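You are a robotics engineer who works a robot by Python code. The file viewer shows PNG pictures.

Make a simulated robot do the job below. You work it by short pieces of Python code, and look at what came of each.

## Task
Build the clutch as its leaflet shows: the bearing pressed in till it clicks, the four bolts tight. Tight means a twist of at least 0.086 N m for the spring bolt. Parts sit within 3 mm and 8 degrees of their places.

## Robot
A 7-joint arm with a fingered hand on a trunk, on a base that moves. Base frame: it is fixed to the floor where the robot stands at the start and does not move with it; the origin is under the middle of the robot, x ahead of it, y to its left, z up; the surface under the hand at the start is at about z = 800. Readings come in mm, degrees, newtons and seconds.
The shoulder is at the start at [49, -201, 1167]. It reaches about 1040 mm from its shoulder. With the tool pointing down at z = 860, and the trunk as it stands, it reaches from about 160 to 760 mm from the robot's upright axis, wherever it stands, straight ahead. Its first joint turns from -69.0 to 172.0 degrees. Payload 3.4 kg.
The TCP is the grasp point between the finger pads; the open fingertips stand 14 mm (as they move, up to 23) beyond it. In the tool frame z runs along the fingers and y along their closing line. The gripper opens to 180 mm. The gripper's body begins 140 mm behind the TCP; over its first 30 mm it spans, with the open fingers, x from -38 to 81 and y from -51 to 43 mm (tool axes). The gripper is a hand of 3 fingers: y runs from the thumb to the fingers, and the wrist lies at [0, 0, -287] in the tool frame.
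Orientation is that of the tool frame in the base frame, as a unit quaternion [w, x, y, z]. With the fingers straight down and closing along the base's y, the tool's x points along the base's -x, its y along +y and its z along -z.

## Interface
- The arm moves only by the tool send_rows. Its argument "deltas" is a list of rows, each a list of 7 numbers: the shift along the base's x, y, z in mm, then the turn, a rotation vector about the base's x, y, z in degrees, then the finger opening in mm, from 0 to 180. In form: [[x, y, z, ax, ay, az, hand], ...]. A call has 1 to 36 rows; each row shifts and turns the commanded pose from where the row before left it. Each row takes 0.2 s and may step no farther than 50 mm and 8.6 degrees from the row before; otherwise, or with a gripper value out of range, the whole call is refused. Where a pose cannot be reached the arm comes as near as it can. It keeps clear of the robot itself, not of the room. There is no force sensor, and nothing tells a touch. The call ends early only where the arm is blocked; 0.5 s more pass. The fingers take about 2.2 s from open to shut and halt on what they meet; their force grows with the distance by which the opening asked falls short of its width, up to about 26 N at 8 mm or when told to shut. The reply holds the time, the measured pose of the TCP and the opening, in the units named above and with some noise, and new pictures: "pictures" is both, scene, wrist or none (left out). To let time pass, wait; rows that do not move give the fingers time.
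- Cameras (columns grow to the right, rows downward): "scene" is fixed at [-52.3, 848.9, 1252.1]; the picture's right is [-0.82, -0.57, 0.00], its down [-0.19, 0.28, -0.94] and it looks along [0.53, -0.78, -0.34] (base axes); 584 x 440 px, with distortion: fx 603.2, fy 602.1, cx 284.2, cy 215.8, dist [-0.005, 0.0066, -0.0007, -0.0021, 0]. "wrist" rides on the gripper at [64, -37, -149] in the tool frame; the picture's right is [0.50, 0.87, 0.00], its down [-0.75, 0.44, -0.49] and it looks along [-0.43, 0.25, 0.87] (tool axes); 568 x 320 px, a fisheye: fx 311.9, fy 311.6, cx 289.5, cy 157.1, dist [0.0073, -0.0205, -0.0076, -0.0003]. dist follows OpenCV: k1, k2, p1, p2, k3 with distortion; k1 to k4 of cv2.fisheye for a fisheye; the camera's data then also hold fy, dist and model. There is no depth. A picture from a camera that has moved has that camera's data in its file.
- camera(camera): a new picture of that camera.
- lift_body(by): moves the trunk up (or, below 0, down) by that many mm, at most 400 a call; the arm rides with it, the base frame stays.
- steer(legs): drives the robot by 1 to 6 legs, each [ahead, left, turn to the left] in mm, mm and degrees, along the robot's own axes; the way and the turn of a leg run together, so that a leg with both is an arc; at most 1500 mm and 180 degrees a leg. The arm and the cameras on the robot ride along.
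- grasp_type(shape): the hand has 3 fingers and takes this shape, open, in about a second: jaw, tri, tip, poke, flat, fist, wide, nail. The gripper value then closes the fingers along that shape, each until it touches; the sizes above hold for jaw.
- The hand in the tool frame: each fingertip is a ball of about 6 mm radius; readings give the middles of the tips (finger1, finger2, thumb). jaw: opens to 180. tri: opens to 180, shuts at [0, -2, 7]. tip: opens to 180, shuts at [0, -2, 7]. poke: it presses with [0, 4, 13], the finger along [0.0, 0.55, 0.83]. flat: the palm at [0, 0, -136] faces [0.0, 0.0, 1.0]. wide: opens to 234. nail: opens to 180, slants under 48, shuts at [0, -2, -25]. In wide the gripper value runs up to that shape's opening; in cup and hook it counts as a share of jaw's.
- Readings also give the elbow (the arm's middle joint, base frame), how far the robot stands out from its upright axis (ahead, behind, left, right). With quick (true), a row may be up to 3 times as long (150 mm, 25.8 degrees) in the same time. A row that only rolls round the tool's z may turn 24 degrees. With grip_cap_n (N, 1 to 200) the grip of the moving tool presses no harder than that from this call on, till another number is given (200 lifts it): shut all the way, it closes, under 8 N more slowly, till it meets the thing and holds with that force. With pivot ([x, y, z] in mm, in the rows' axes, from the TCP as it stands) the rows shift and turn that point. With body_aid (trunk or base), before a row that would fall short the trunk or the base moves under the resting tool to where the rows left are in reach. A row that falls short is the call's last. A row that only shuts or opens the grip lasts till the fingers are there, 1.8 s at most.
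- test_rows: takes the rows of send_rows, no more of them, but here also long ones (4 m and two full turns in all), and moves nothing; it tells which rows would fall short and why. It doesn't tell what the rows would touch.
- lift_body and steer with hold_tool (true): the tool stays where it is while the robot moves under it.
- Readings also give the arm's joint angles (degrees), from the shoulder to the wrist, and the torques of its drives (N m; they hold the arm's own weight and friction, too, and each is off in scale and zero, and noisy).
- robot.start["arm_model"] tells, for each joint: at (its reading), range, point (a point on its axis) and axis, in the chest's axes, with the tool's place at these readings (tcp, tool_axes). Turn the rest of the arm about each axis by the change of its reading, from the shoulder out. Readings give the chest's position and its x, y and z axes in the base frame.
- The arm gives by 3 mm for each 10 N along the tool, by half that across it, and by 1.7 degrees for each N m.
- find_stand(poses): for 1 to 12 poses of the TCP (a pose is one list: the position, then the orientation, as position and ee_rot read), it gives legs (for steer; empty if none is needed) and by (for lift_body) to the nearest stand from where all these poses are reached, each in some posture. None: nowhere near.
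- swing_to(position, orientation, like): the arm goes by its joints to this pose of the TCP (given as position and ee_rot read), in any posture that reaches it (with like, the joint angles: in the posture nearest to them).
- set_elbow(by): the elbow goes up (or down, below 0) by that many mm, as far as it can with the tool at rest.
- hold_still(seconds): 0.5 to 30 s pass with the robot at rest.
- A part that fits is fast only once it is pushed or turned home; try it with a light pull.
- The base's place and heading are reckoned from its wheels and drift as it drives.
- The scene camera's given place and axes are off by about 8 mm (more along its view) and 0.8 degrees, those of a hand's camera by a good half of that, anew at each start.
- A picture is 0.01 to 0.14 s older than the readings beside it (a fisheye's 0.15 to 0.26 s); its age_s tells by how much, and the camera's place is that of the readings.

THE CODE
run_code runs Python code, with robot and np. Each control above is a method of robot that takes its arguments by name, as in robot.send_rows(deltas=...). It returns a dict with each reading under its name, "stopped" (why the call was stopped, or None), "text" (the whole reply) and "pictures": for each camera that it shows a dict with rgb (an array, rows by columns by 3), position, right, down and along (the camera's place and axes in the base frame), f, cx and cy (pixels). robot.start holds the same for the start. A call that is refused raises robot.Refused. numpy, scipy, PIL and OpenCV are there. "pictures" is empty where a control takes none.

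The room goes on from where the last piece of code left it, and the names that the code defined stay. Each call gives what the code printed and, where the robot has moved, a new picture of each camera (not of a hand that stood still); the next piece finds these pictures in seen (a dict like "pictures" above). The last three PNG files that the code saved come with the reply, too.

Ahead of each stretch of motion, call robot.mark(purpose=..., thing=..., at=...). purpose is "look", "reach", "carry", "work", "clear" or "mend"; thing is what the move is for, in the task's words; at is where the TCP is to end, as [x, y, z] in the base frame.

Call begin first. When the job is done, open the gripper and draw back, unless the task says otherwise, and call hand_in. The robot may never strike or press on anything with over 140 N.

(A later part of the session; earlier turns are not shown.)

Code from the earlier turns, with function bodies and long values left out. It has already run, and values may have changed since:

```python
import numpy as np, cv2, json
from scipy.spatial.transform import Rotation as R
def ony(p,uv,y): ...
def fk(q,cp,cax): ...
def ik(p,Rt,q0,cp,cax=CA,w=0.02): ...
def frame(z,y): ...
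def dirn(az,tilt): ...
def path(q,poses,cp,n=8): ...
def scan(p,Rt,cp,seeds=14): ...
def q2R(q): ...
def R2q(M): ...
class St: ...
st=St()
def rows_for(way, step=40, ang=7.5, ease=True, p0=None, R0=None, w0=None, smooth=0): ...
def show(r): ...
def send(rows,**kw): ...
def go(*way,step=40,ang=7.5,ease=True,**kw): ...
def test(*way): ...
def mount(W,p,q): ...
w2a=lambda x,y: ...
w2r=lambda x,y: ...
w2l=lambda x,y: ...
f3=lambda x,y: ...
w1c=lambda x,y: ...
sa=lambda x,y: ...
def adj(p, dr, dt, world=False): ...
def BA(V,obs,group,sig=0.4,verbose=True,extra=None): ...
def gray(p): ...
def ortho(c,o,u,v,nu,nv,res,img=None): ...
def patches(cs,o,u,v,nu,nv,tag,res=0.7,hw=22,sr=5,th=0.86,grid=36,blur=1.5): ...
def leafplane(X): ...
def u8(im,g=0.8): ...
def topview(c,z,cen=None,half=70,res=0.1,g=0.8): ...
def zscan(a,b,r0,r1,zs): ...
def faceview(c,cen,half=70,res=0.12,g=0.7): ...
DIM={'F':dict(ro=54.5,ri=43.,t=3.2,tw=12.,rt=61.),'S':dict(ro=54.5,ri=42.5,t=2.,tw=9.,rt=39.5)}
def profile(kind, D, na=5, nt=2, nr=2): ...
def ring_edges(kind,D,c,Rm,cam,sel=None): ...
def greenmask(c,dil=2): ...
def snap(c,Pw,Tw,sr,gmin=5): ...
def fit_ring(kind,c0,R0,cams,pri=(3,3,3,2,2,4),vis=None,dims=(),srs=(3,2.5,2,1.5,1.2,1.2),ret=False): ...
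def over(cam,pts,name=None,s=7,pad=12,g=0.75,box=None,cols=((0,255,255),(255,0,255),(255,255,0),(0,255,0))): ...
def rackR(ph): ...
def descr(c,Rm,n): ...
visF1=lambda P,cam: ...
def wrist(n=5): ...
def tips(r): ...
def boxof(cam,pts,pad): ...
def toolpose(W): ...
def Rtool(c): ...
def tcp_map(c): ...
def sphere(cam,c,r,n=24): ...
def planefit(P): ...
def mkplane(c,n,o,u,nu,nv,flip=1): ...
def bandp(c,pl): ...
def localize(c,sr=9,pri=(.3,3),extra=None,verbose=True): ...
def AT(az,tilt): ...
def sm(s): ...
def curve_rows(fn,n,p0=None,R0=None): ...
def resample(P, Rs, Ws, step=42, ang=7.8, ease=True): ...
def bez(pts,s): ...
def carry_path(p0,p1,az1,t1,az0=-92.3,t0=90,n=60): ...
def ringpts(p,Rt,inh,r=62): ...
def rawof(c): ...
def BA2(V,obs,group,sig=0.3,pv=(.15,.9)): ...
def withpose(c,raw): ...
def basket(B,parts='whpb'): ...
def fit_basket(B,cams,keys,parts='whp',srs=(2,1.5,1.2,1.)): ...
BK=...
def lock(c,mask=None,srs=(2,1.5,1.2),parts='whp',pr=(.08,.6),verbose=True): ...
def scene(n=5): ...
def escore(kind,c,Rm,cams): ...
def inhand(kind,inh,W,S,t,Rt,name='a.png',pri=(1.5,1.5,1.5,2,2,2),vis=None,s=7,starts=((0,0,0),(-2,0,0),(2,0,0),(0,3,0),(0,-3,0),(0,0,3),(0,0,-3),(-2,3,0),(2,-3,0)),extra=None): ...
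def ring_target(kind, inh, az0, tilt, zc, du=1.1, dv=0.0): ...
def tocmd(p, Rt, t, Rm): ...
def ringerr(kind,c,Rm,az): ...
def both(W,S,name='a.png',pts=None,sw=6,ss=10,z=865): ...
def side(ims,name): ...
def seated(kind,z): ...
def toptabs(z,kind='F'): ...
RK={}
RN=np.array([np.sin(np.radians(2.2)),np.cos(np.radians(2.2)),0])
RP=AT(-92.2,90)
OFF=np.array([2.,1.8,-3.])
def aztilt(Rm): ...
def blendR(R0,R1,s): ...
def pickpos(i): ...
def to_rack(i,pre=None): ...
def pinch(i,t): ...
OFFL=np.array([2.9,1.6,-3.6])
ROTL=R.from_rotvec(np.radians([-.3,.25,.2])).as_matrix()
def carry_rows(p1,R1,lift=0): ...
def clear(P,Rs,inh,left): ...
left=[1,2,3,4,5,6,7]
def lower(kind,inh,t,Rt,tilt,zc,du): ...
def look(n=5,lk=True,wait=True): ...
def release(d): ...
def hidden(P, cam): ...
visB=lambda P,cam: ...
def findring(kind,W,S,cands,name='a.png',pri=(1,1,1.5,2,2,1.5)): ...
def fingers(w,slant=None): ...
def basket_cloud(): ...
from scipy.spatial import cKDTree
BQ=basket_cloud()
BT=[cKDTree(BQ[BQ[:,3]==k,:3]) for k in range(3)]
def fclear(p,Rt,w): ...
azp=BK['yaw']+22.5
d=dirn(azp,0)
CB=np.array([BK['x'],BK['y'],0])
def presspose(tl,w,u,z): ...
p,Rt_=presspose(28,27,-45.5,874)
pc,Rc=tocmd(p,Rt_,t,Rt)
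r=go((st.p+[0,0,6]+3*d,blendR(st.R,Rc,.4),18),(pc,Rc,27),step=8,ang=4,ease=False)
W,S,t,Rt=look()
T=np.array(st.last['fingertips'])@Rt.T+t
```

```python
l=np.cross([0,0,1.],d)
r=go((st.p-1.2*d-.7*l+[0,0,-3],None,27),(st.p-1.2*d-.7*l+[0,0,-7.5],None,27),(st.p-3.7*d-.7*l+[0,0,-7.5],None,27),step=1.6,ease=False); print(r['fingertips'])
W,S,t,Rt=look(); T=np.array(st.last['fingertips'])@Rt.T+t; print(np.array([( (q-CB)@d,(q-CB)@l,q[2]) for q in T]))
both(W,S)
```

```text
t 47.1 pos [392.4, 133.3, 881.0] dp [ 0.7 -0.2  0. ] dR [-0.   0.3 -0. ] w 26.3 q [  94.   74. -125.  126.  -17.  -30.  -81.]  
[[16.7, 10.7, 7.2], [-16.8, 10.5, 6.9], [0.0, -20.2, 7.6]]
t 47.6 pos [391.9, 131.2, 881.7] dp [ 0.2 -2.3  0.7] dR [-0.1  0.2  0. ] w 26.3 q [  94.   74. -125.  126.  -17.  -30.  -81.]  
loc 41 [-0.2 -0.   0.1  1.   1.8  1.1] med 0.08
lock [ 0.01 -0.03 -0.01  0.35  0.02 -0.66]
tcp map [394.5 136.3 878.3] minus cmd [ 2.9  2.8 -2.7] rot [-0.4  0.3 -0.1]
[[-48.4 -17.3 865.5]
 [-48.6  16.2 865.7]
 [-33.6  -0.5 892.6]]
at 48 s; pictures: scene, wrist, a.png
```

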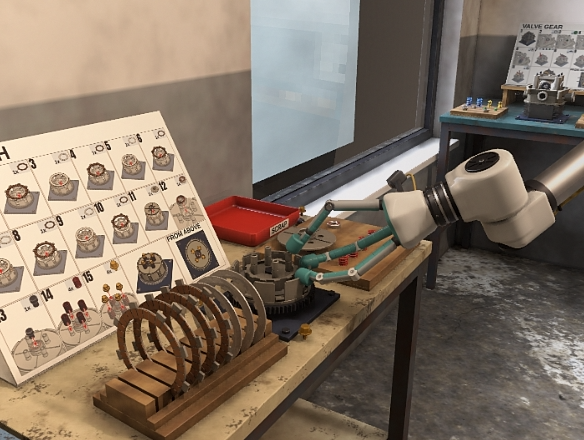

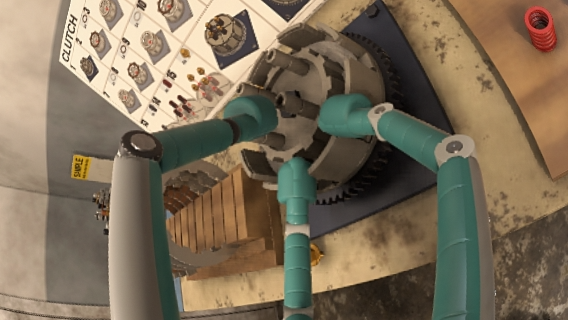

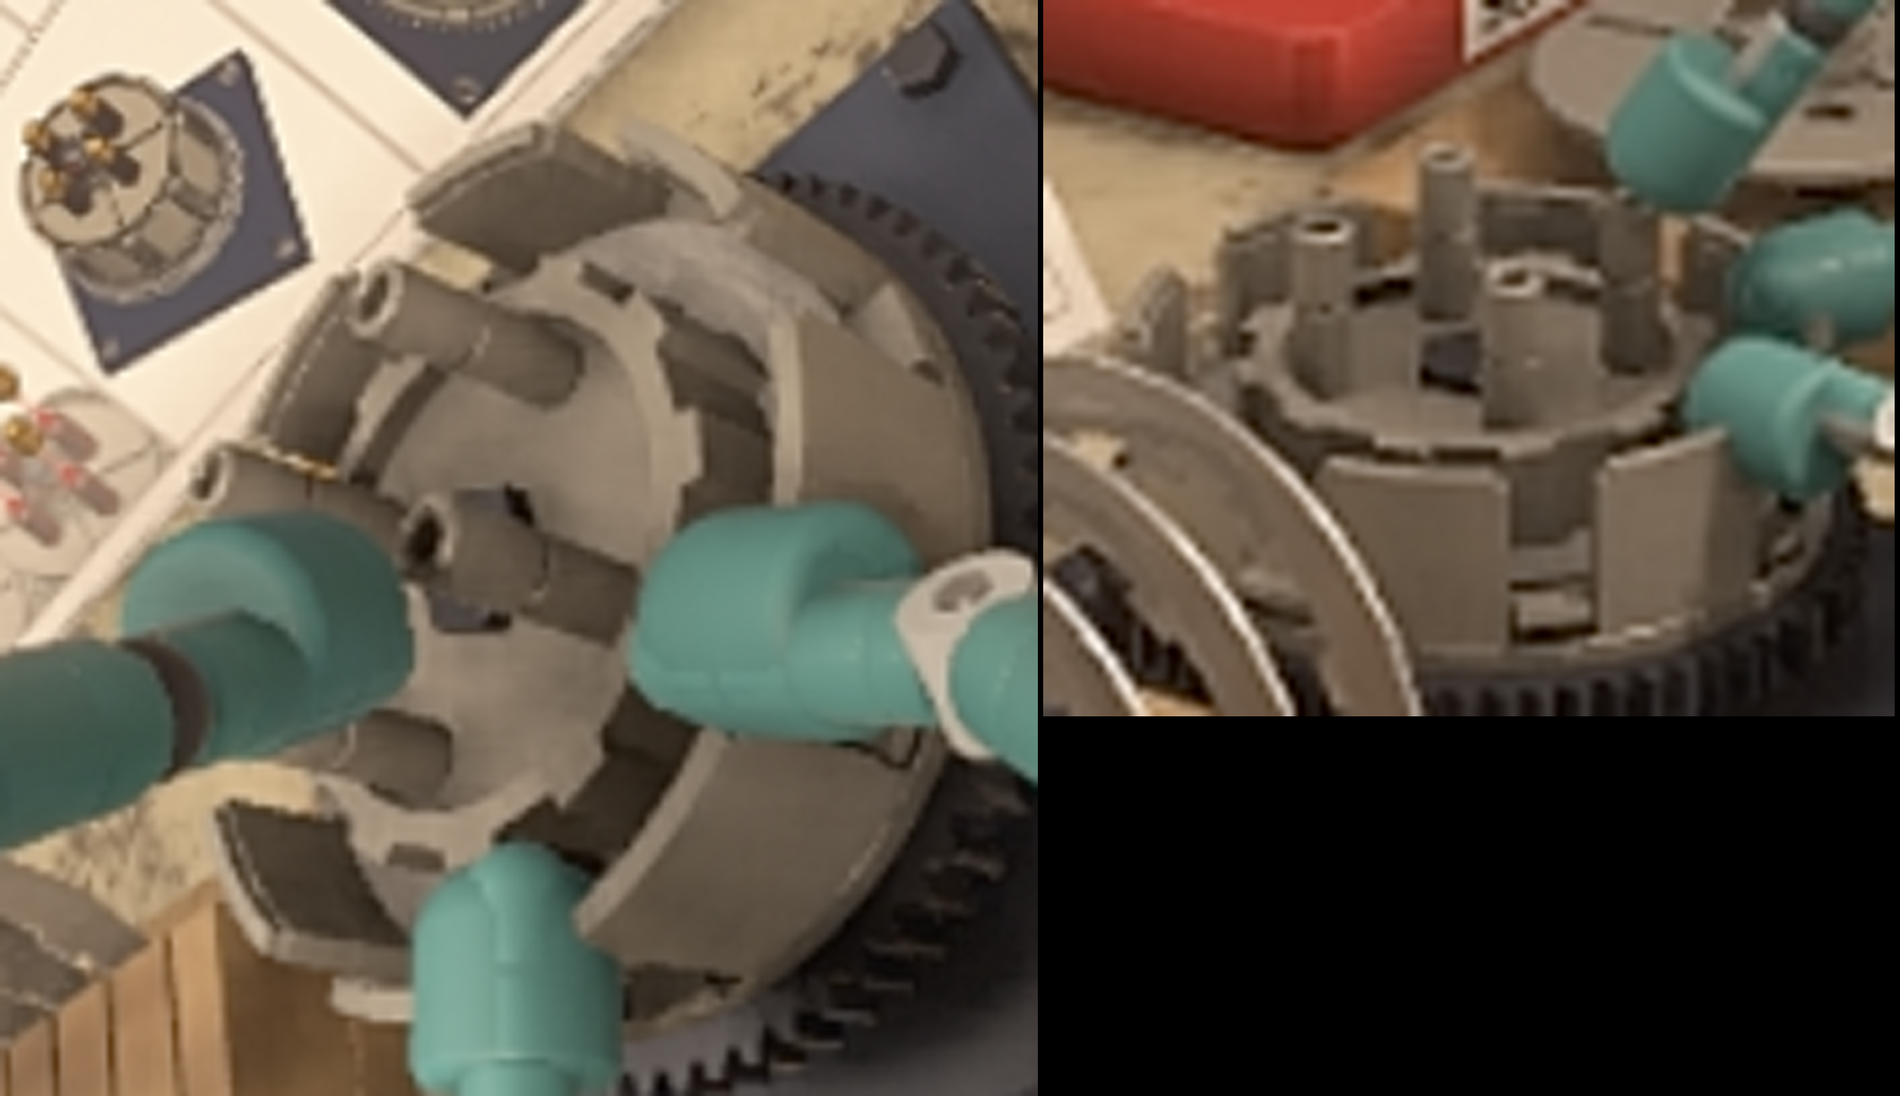

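```python
c,Rm=findring('S',W,S,[(zc,0.1,0) for zc in(840,841.5,843)],name='b.png')
def to_rack(i,pre=0,w1=17):
    p0=st.p+[0,0,pre]; p1=pickpos(i)-OFF+[0,0,20]; P=[st.p.copy()] if pre else [];Rs=[st.R] if pre else [];Ws=[st.w] if pre else []
    for s_ in np.linspace(0,1,60):
        P.append(bez([p0,p0+[-8,-3,80],np.r_[p1[0]-5,p1[1]-.3*(p1[1]-p0[1]),990],p1+[0,0,25],p1],s_)); Rs.append(blendR(st.R,RP,s_)); Ws.append(st.w+(w1-st.w)*s_)
    m=99
    for p,Rt,w in zip(P,Rs,Ws):
        q=np.vstack(fingers(w))@Rt.T+p+OFF
        for j in left:
            e=q-RK[j][0]; a=e@RN; rad=np.linalg.norm(e-np.outer(a,RN),axis=1); m=min(m,np.hypot(a,np.maximum(rad-(62 if j<5 else 55),0)).min()-6)
    print('finger clearance to plates %.1f'%m)
    return resample(P,Rs,Ws)
def approach(i,pre=0):
    kind='F' if i<5 else 'S'
    robot.mark(purpose='reach',thing='friction plate' if i<5 else 'steel plate',at=list(map(float,pickpos(i)-OFF)))
    rows=to_rack(i,pre); tx=robot.test_rows(deltas=rows)['text']; assert 'every row' in tx,tx
    r=send(rows); W,S,t,Rt=look(lk=False); T=np.array(r['fingertips'])@Rt.T+t
    c,Rm,_,sco=fit_ring(kind,*RK[i],[W,S],pri=(.7,.7,.7,1,1,.5),vis=visF1,srs=(2,1.5,1.2)); print('plate now',c-RK[i][0],descr(c,Rm,8 if i<5 else 12),'aim off',pickpos(i)+[0,0,20]-t)
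    side([over(cm,[ring_edges(kind,DIM[kind],*RK[i],cm)[0]]+[sphere(cm,q,6) for q in T],s=5,pad=20) for cm in(W,S)],'a.png'); return W,S,t,Rt
W,S,t,Rt=approach(4,pre=14)
```

```text
ring: far -0.41 left -0.03 z 841.5 tilt 0.5 side 0.1 turn 1.0
score 36
finger clearance to plates 6.8
t 51.9 pos [404.8, 366.4, 952.0] dp [ 0.5 -1.9  1.7] dR [ 0.1 -0.2  0.1] w 17.8 q [104.  14. -90.  87.  97. -92. -16.]  
t 52.4 pos [404.6, 367.3, 951.3] dp [ 0.3 -1.   1. ] dR [ 0.2 -0.   0.1] w 17.8 q [104.  14. -90.  86.  97. -92. -16.]  
loc 42 [ 0.1 -0.1 -0.  -0.4  2.4  0.5] med 0.05
tcp map [406.2 370.4 947.7] minus cmd [ 1.9  2.2 -2.6] rot [ 0.2 -0.   0.1]
plate now [ 0.3  0.1 -0.2] c [406.5 368.2 870.6] yaw 2.0 lean -0.0 phase 22.5 aim off [ 0.1 -0.4 -0.4]
at 52 s; pictures: scene, wrist, b.png, a.png
```

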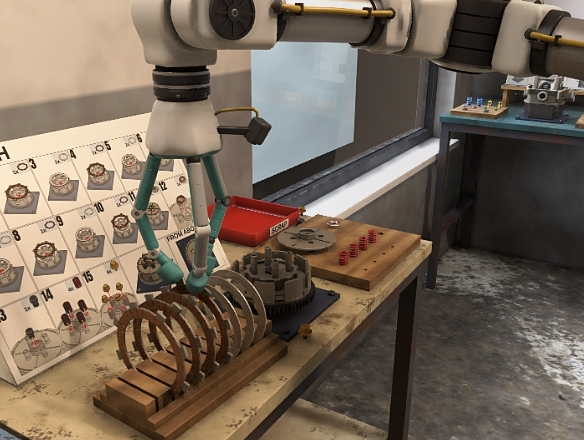

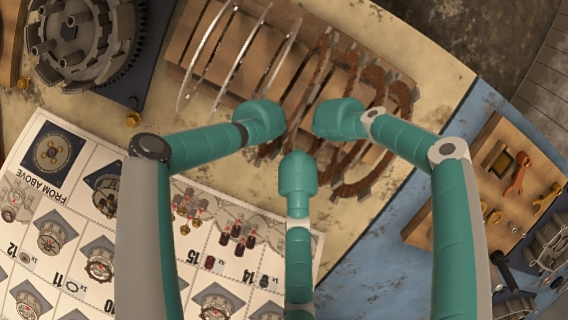

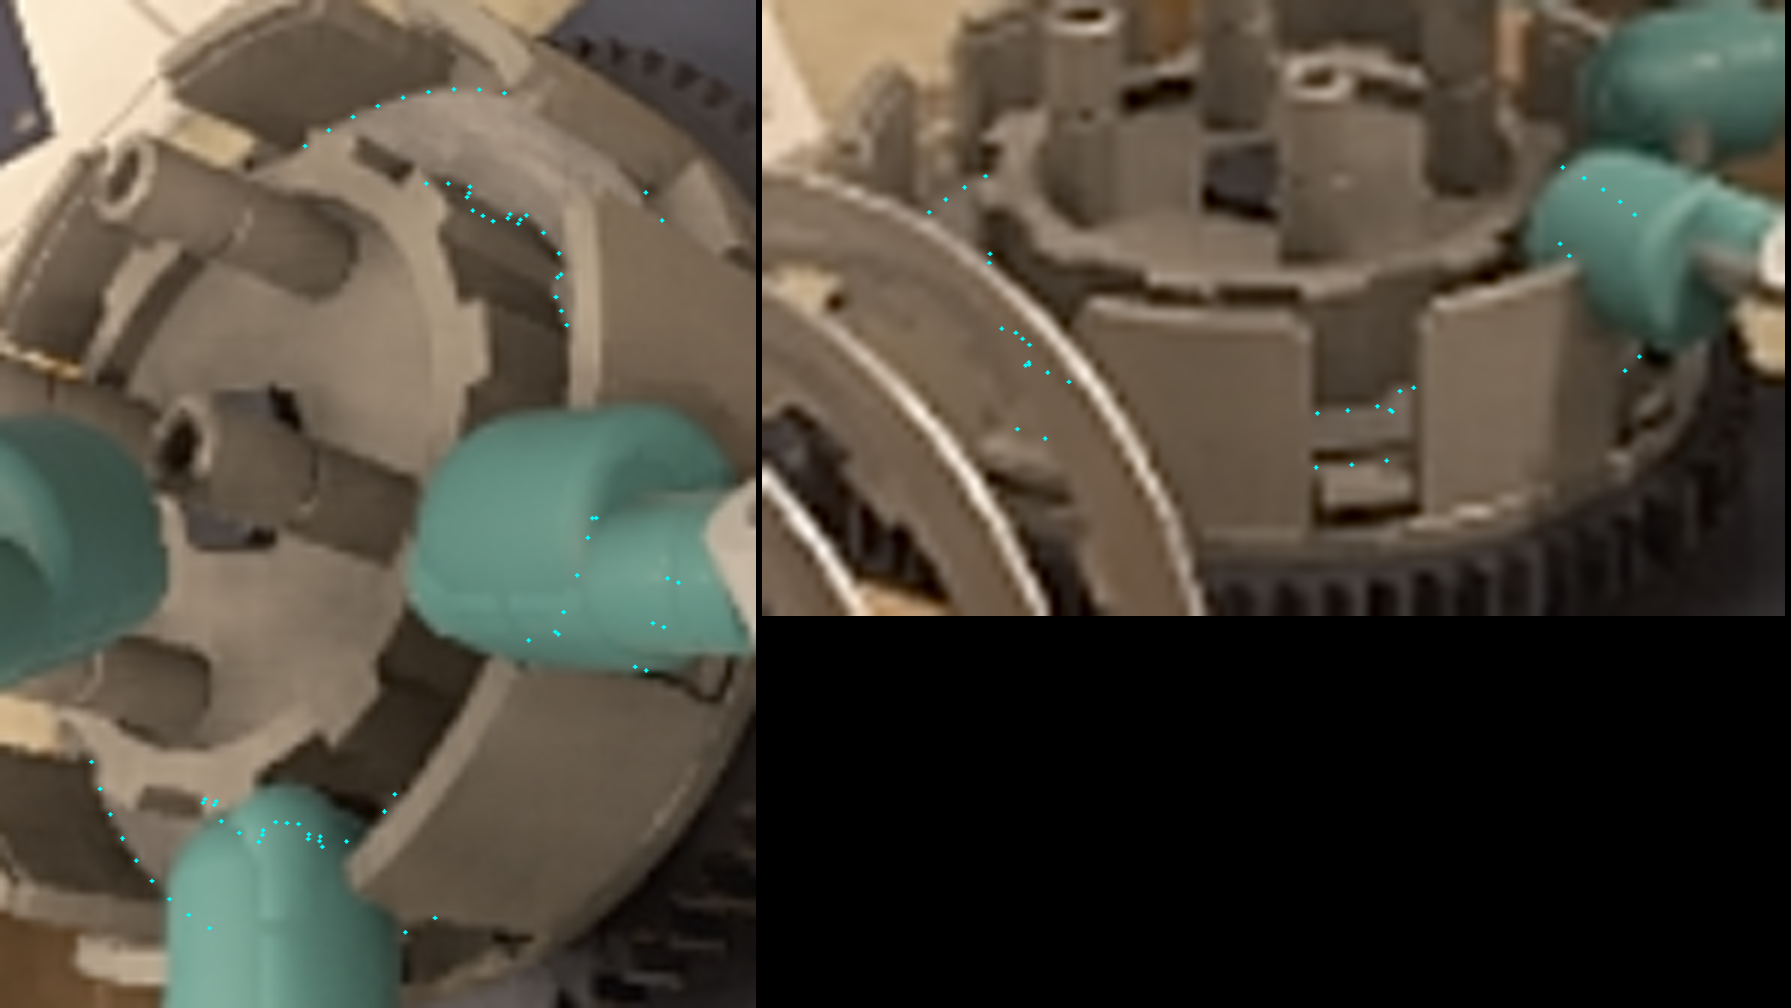

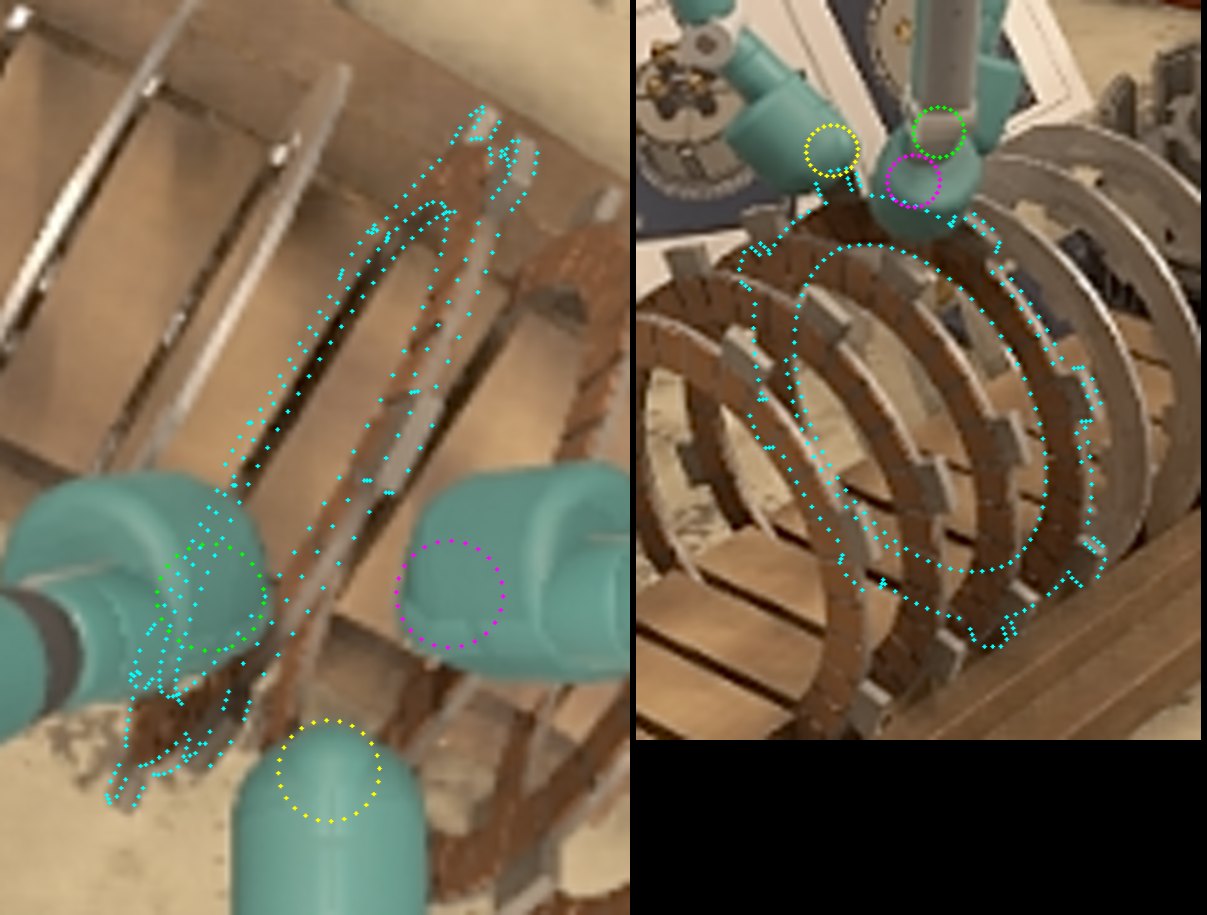

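```python
OFFL=np.array([2.6,2.5,-2.8])
def pinch(i,t):
    go((st.p+(pickpos(i)-t),RP,None),step=9,ease=False)
    r=send([[0,-.8,0,0,0,0,0],[0,0,0,0,0,0,0],[0,0,0,0,0,0,0]]); print(r['fingertips']); return r
def carry_rows(p1,R1,lift):
    p0=st.p.copy(); P=[];Rs=[]; z0=lift-40
    for z in np.linspace(0,z0,12,endpoint=False): P.append(p0+[0,0,z]); Rs.append(st.R)
    a=p0+[0,0,z0]; top=p0+[0,0,lift]
    for s_ in np.linspace(0,1,80):
        ctrl=[a,top+[0,0,15],top+[0,0,25],top+[-10,-.5*(p0[1]-p1[1]),10],np.r_[p1[0]-5,p1[1]+.05*(p0[1]-p1[1]),top[2]-25],p1+[0,0,35],p1]
        u=np.clip((s_-.1)/.9,0,1); P.append(bez(ctrl,s_)); Rs.append(blendR(st.R,R1,u*u/(u+.12)*1.12))
    return resample(P,Rs,np.zeros(len(P)),step=36),P,Rs
def fetch(i,t):
    kind='F' if i<5 else 'S'; nm='friction plate' if i<5 else 'steel plate'
    r=pinch(i,t); assert r['width']<6; left.remove(i)
    inh=(np.array([0,-2.8,54.3]),R.from_euler('x',2.3,degrees=True).as_matrix()@RP.T@rackR(22.5))
    p,Rt_,az=ring_target(kind,inh,24,13,893,du=1.3); rows,P,Rs=carry_rows(p-OFFL,ROTL.T@Rt_,128); clear(P,Rs,inh,left)
    tx=robot.test_rows(deltas=rows)['text']; assert 'every row' in tx,tx
    robot.mark(purpose='carry',thing=nm,at=list(map(float,p-OFFL-[0,0,22])))
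    r=send(rows); print(len(rows),r['fingertips'])
    W,S,t,Rt=look(); inh,c,Rm=inhand(kind,inh,W,S,t,Rt,starts=[(dy,sg,ro) for dy in(0,-1.5) for sg in(-2,2) for ro in(-4,0,4)]); ringerr(kind,c,Rm,az)
    return inh,W,S,t,Rt
inh,W,S,t,Rt=fetch(4,t)
```

```text
t 53.4 pos [404.8, 366.7, 930.7] dp [ 0.4 -1.2  0.9] dR [ 0.2 -0.   0.1] w 17.8 q [102.  14. -91.  87.  96. -91. -16.]  
t 55.0 pos [404.5, 366.6, 930.1] dp [ 0.1 -0.5  0.3] dR [ 0.2 -0.   0.1] w 3.5 q [102.  15. -91.  87.  96. -91. -16.]  
[[1.0, 3.2, 6.5], [-1.6, 3.9, 4.6], [0.1, -6.6, 5.5]]
clear of plates 18, of post axes 18
t 60.2 pos [388.2, 131.7, 906.3] dp [-1.7 -1.8 -1.1] dR [-0.2  0.3 -0.2] w 3.8 q [  84.   76. -118.  122.  -48.  -32.  -56.]  
23 [[1.9, 2.6, 5.3], [-1.9, 3.2, 3.6], [0.1, -6.6, 5.5]]
t 60.7 pos [388.7, 131.6, 906.8] dp [-1.2 -1.9 -0.6] dR [-0.1  0.4 -0.2] w 3.8 q [  84.   76. -118.  122.  -48.  -31.  -56.]  
loc 50 [-0.3  0.   0.1 -0.8  0.8 -0.5] med 0.06
lock [0.   0.01 0.   0.04 0.16 0.14]
tcp map [392.2 136.  904.8] minus cmd [ 2.3  2.5 -2.7] rot [-0.3  0.2 -0.2]
in hand: centre [-0.8 -1.1 53.8] sag -0.7 roll 0.4 phase 21.9 score 92
ring: far 0.12 left 0.50 z 891.7 tilt 14.6 side 0.3 turn 0.2
at 61 s; pictures: scene, wrist, a.png
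```

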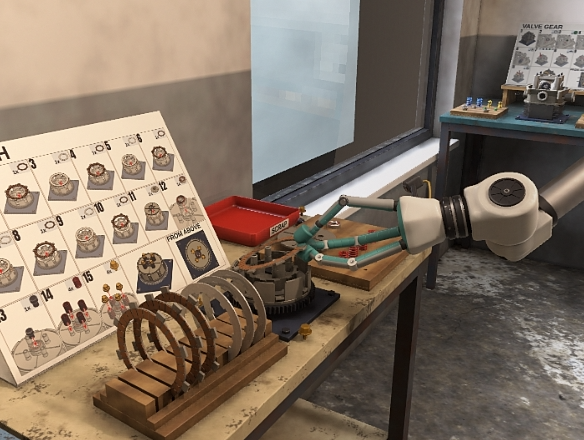

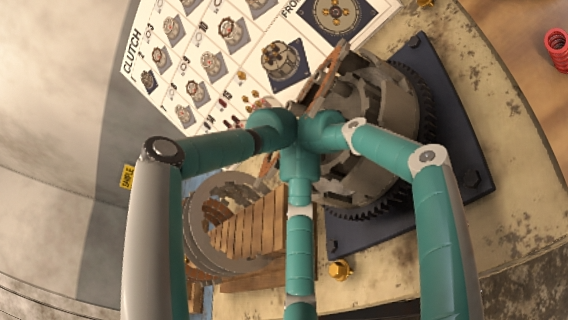

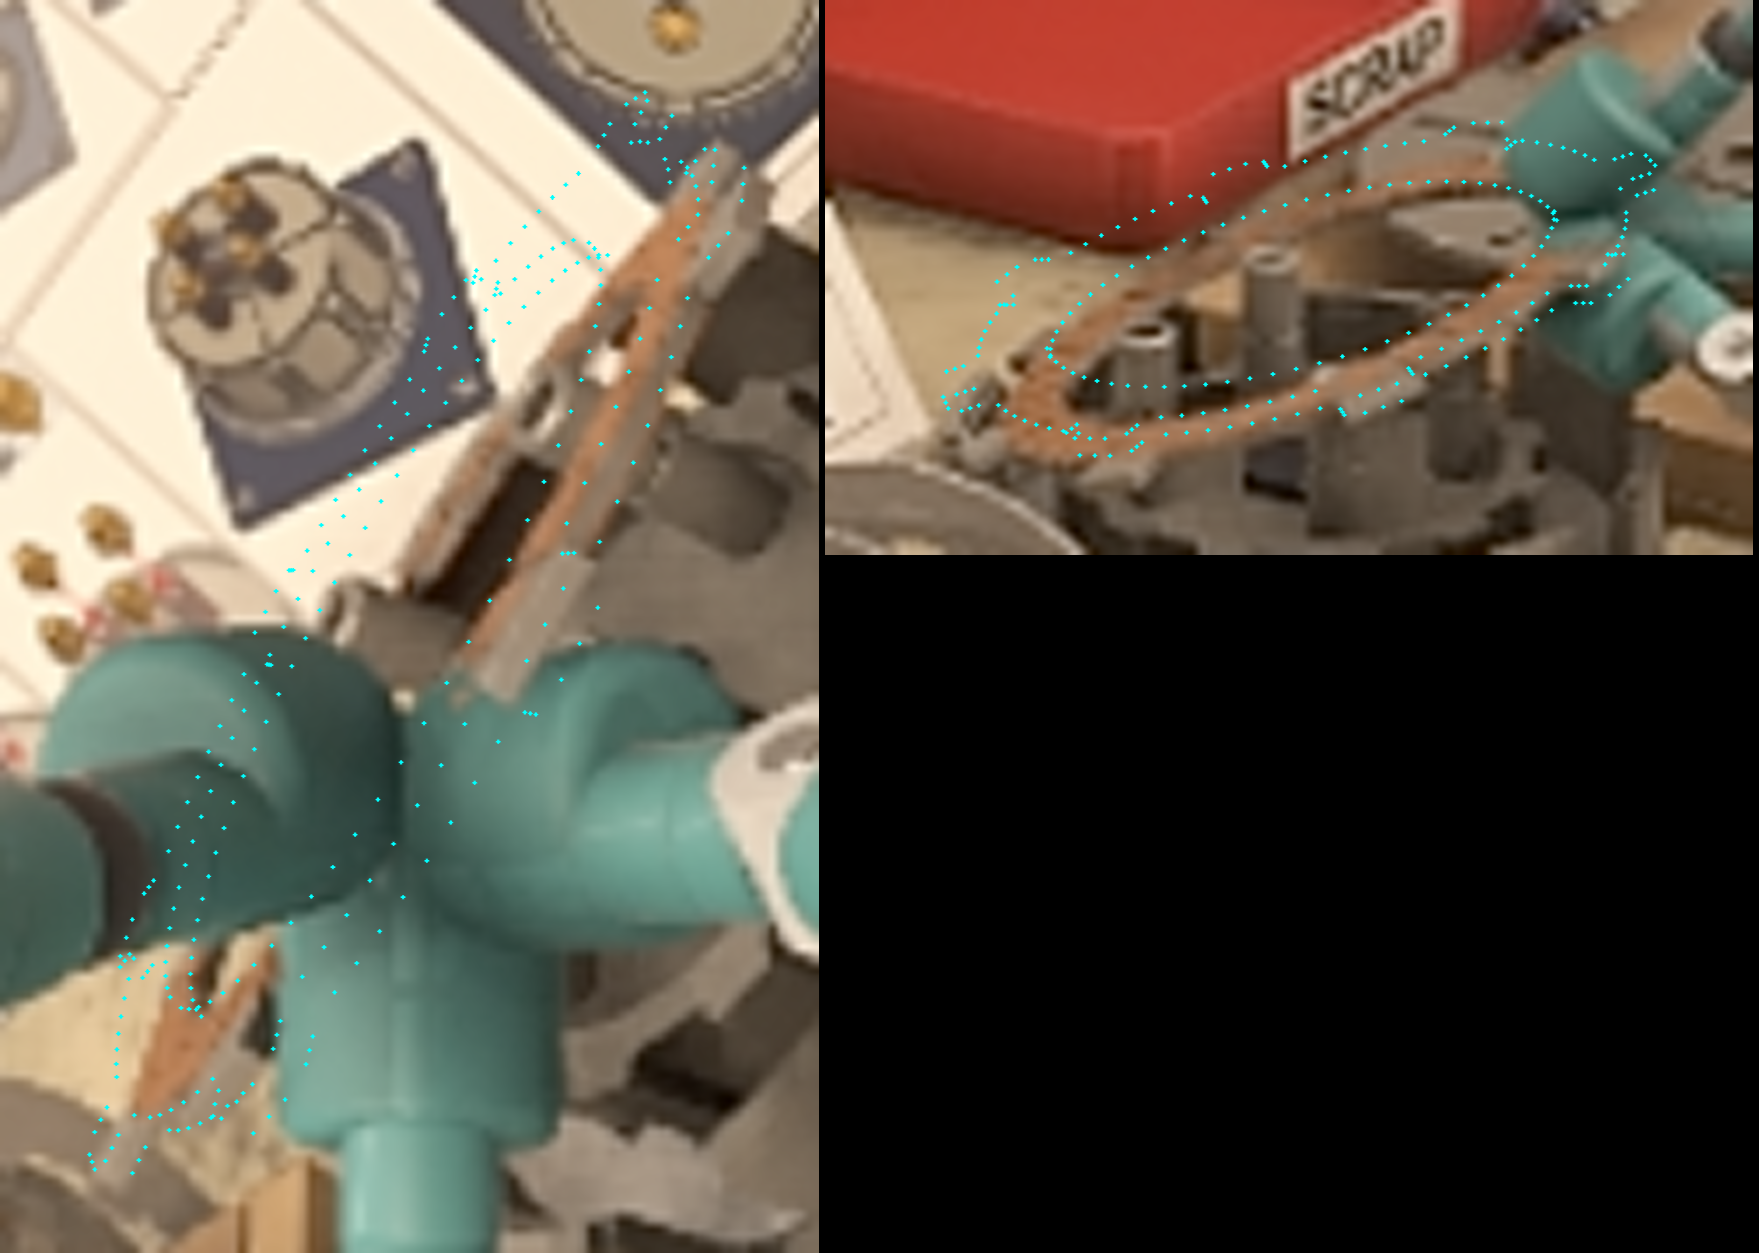

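```python
def coarse(kind,inh,W,S,t,Rt):
    pv=np.array([0,-1,6.]); out=[]
    for sg in np.arange(-6,15,1.5):
        for ro in np.arange(-9,10,3.):
            for dy in(-1.5,0):
                Q=R.from_rotvec(np.radians([-sg,0,ro])).as_matrix(); c0=Q@(inh[0]-pv)+pv+[0,dy,0]
                out.append((escore(kind,t+Rt@c0,Rt@Q@inh[1],[W,S]),dy,sg,ro))
    out.sort(reverse=True); return [o[1:] for o in out[:6]]
inh0=(np.array([0,-1,54.3]),RP.T@rackR(22.5))
sts=coarse('F',inh0,W,S,t,Rt); print(sts)
inh,c,Rm=inhand('F',inh0,W,S,t,Rt,starts=sts); ringerr('F',c,Rm,24)
```

```text
[(-1.5, np.float64(7.5), np.float64(0.0)), (0, np.float64(7.5), np.float64(3.0)), (0, np.float64(6.0), np.float64(0.0)), (0, np.float64(4.5), np.float64(0.0)), (0, np.float64(6.0), np.float64(3.0)), (0, np.float64(9.0), np.float64(3.0))]
in hand: centre [-1.3  3.9 53.8] sag 6.6 roll -0.8 phase 21.3 score 202
ring: far -1.18 left 1.00 z 886.8 tilt 21.9 side -0.8 turn 0.7
at 61 s; pictures: a.png
```

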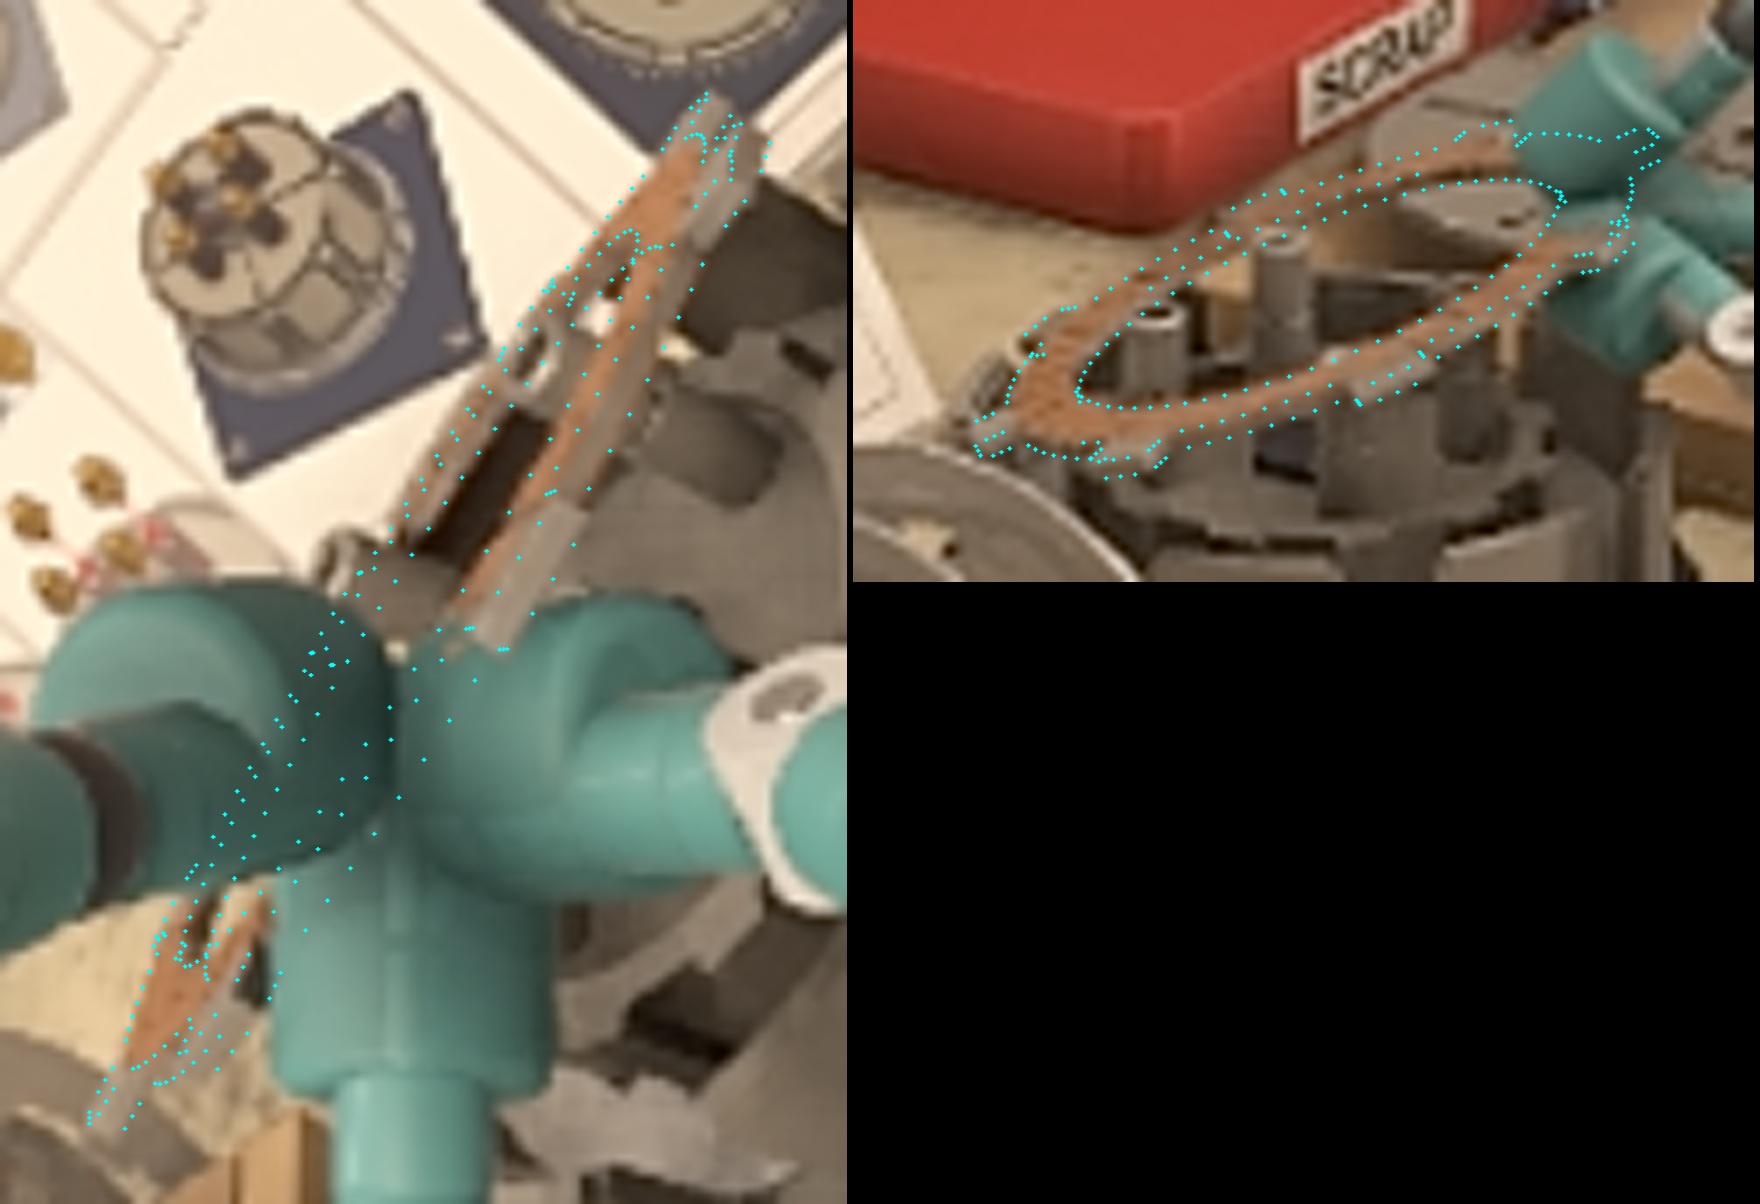

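```python
def lower(kind,inh,t,Rt,tilt,zp,du):
    zc=zp-48*np.sin(np.radians(tilt)); p,Rt_,az=ring_target(kind,inh,24,tilt,zc,du=du); pc,Rc=tocmd(p,Rt_,t,Rt)
    r=go((pc+[0,0,13],Rc,0),(pc,Rc,0),step=8,ang=4,ease=False); print(r['fingertips'])
    W,S,t,Rt=look(); inh2,c,Rm=inhand(kind,inh,W,S,t,Rt,starts=((0,0,0),(0,-2,0),(0,2,0),(0,0,2),(0,0,-2))); ringerr(kind,c,Rm,az); ringerr(kind,t+Rt@inh[0],Rt@inh[1],az)
    return inh2,az,W,S,t,Rt
inh2,az,W,S,t,Rt=lower('F',inh,t,Rt,14,882.5,1.2)
```

```text
t 62.0 pos [390.1, 132.9, 885.1] dp [-0.2 -0.6  0.8] dR [-0.   0.3  0.1] w 3.8 q [  76.   72. -116.  114.  -68.  -39.  -40.]  
[[1.8, 2.9, 5.2], [-1.9, 3.2, 3.6], [0.1, -6.6, 5.5]]
t 62.5 pos [390.6, 132.5, 884.6] dp [ 0.3 -1.   0.3] dR [-0.   0.3  0.1] w 3.8 q [  76.   72. -116.  114.  -68.  -39.  -39.]  
loc 47 [-0.3  0.1 -0.1  0.2  1.4  1. ] med 0.09
lock [-0.01 -0.02 -0.    0.58  0.18 -0.56]
tcp map [392.8 135.5 882.2] minus cmd [ 2.5  2.  -2.1] rot [-0.2  0.4  0.1]
in hand: centre [-1.9  4.2 53.5] sag 7.0 roll -0.8 phase 21.7 score 180
ring: far 0.75 left 0.38 z 871.0 tilt 14.5 side -0.0 turn 0.0
ring: far 1.15 left -0.20 z 871.3 tilt 14.1 side -0.0 turn 0.3
at 62 s; pictures: scene, wrist, a.png
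```

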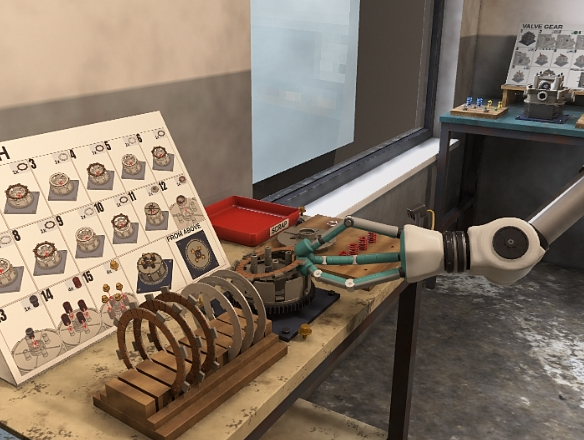

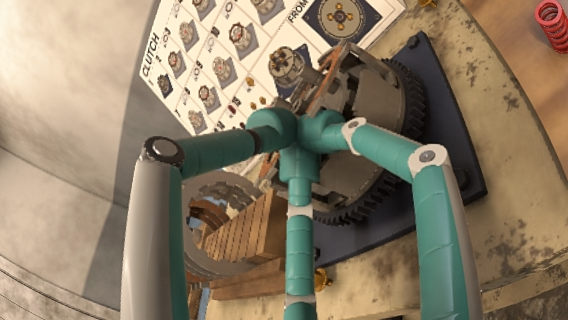

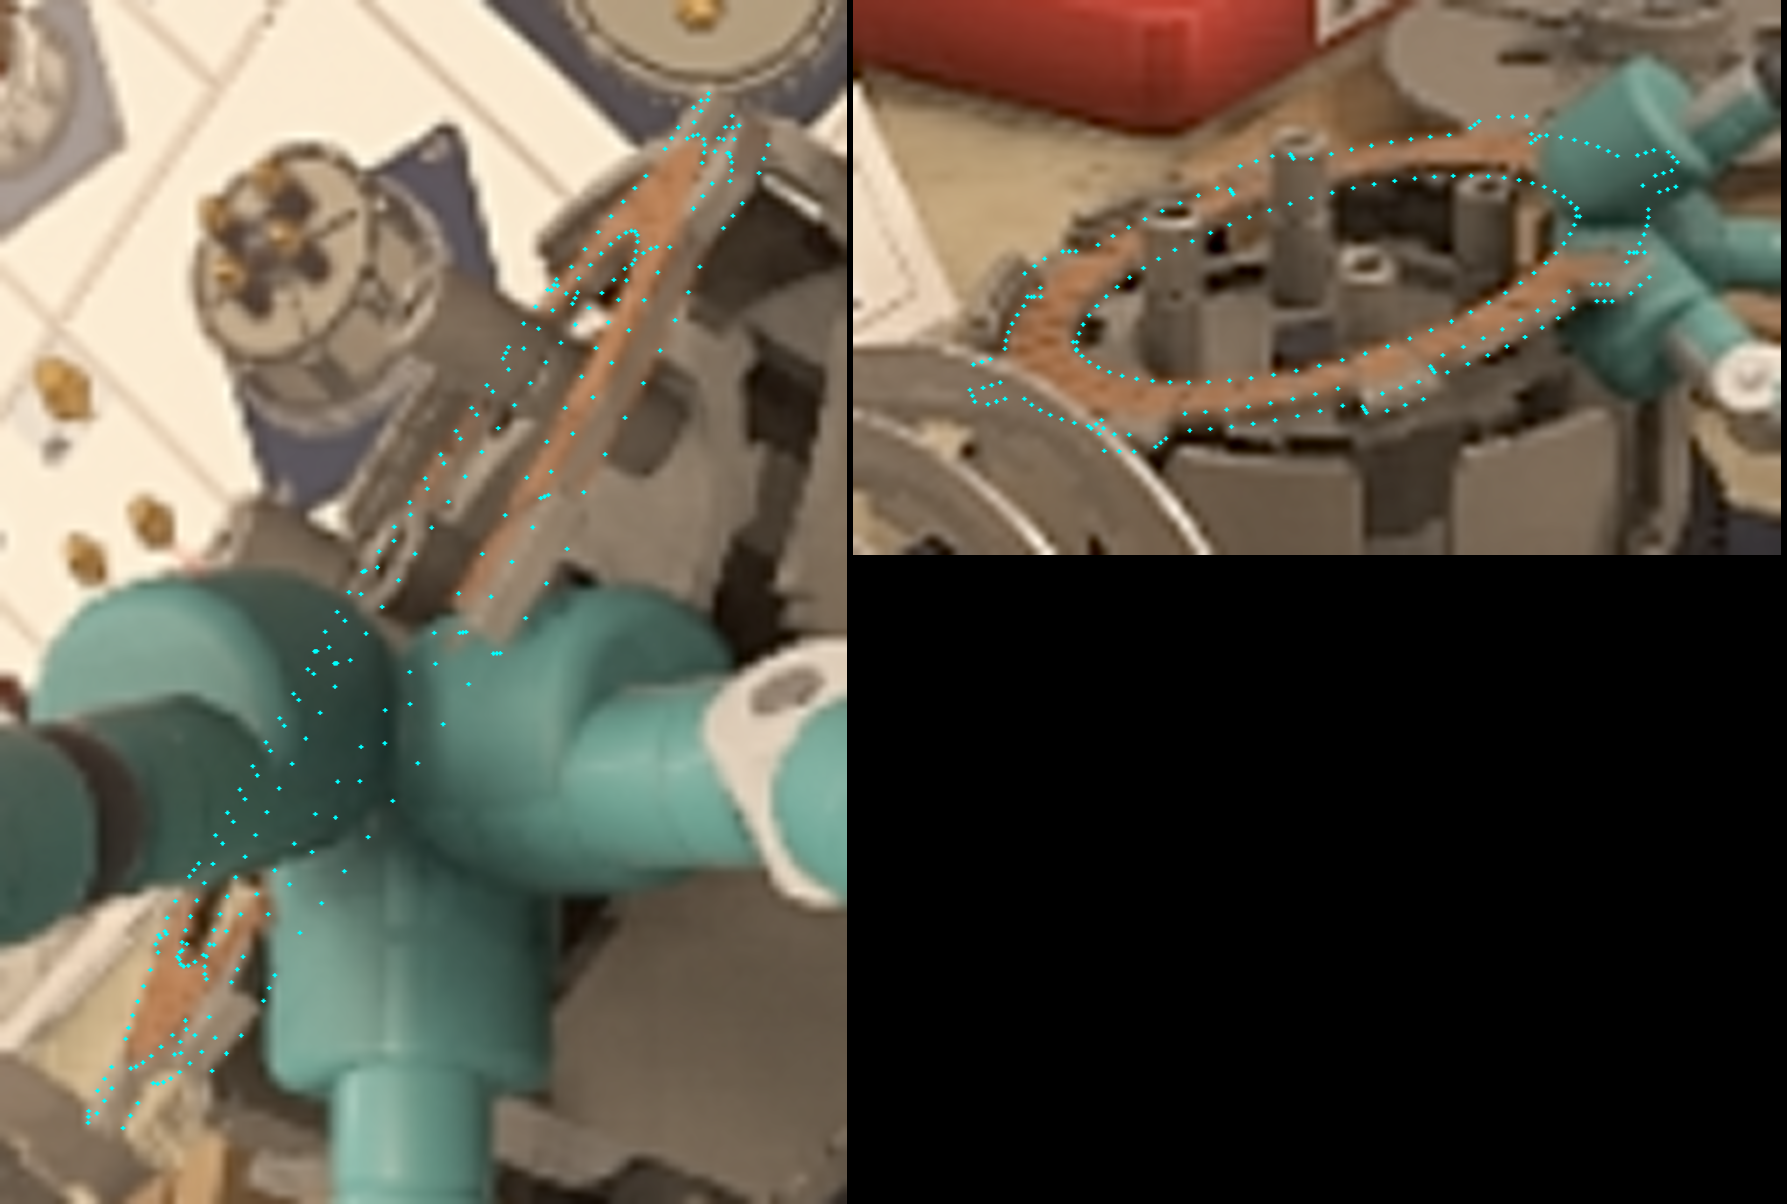

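```python
def letgo(kind,az,zs):
    d=dirn(az,0); robot.mark(purpose='clear',thing='friction plate' if kind=='F' else 'steel plate',at=list(map(float,st.p-14*d)))
    r=release(d); print(r['fingertips']); W,S,t,Rt=look()
    c,Rm=findring(kind,W,S,[(z,.1,0) for z in(zs-1,zs+.5)]+[((zs+862.5)/2,np.degrees(np.arcsin((862.5-zs)/100)),24)],name='a.png'); return W,S,t,Rt
W,S,t,Rt=letgo('F',az,844)
```

```text
t 64.7 pos [377.6, 126.5, 886.0] dp [ 0.2 -1.5  1.7] dR [0.1 0.3 0.1] w 12.9 q [  75.   74. -116.  116.  -70.  -39.  -39.]  
[[9.5, 6.2, 6.1], [-8.3, 4.3, 6.4], [0.9, -10.5, 6.4]]
t 65.2 pos [377.7, 126.4, 886.1] dp [ 0.3 -1.6  1.8] dR [-0.   0.3  0.1] w 12.2 q [  75.   74. -116.  116.  -70.  -39.  -39.]  
loc 44 [-0.4  0.2 -0.1 -0.5  1.2  2.2] med 0.07
lock [-0.01  0.02 -0.    0.48  0.12 -0.42]
tcp map [379.7 130.6 882.3] minus cmd [ 2.2  2.7 -2. ] rot [-0.3  0.4  0. ]
ring: far -0.50 left 0.37 z 844.6 tilt 0.1 side -0.7 turn 0.2
score 38
at 65 s; pictures: scene, wrist, a.png
```

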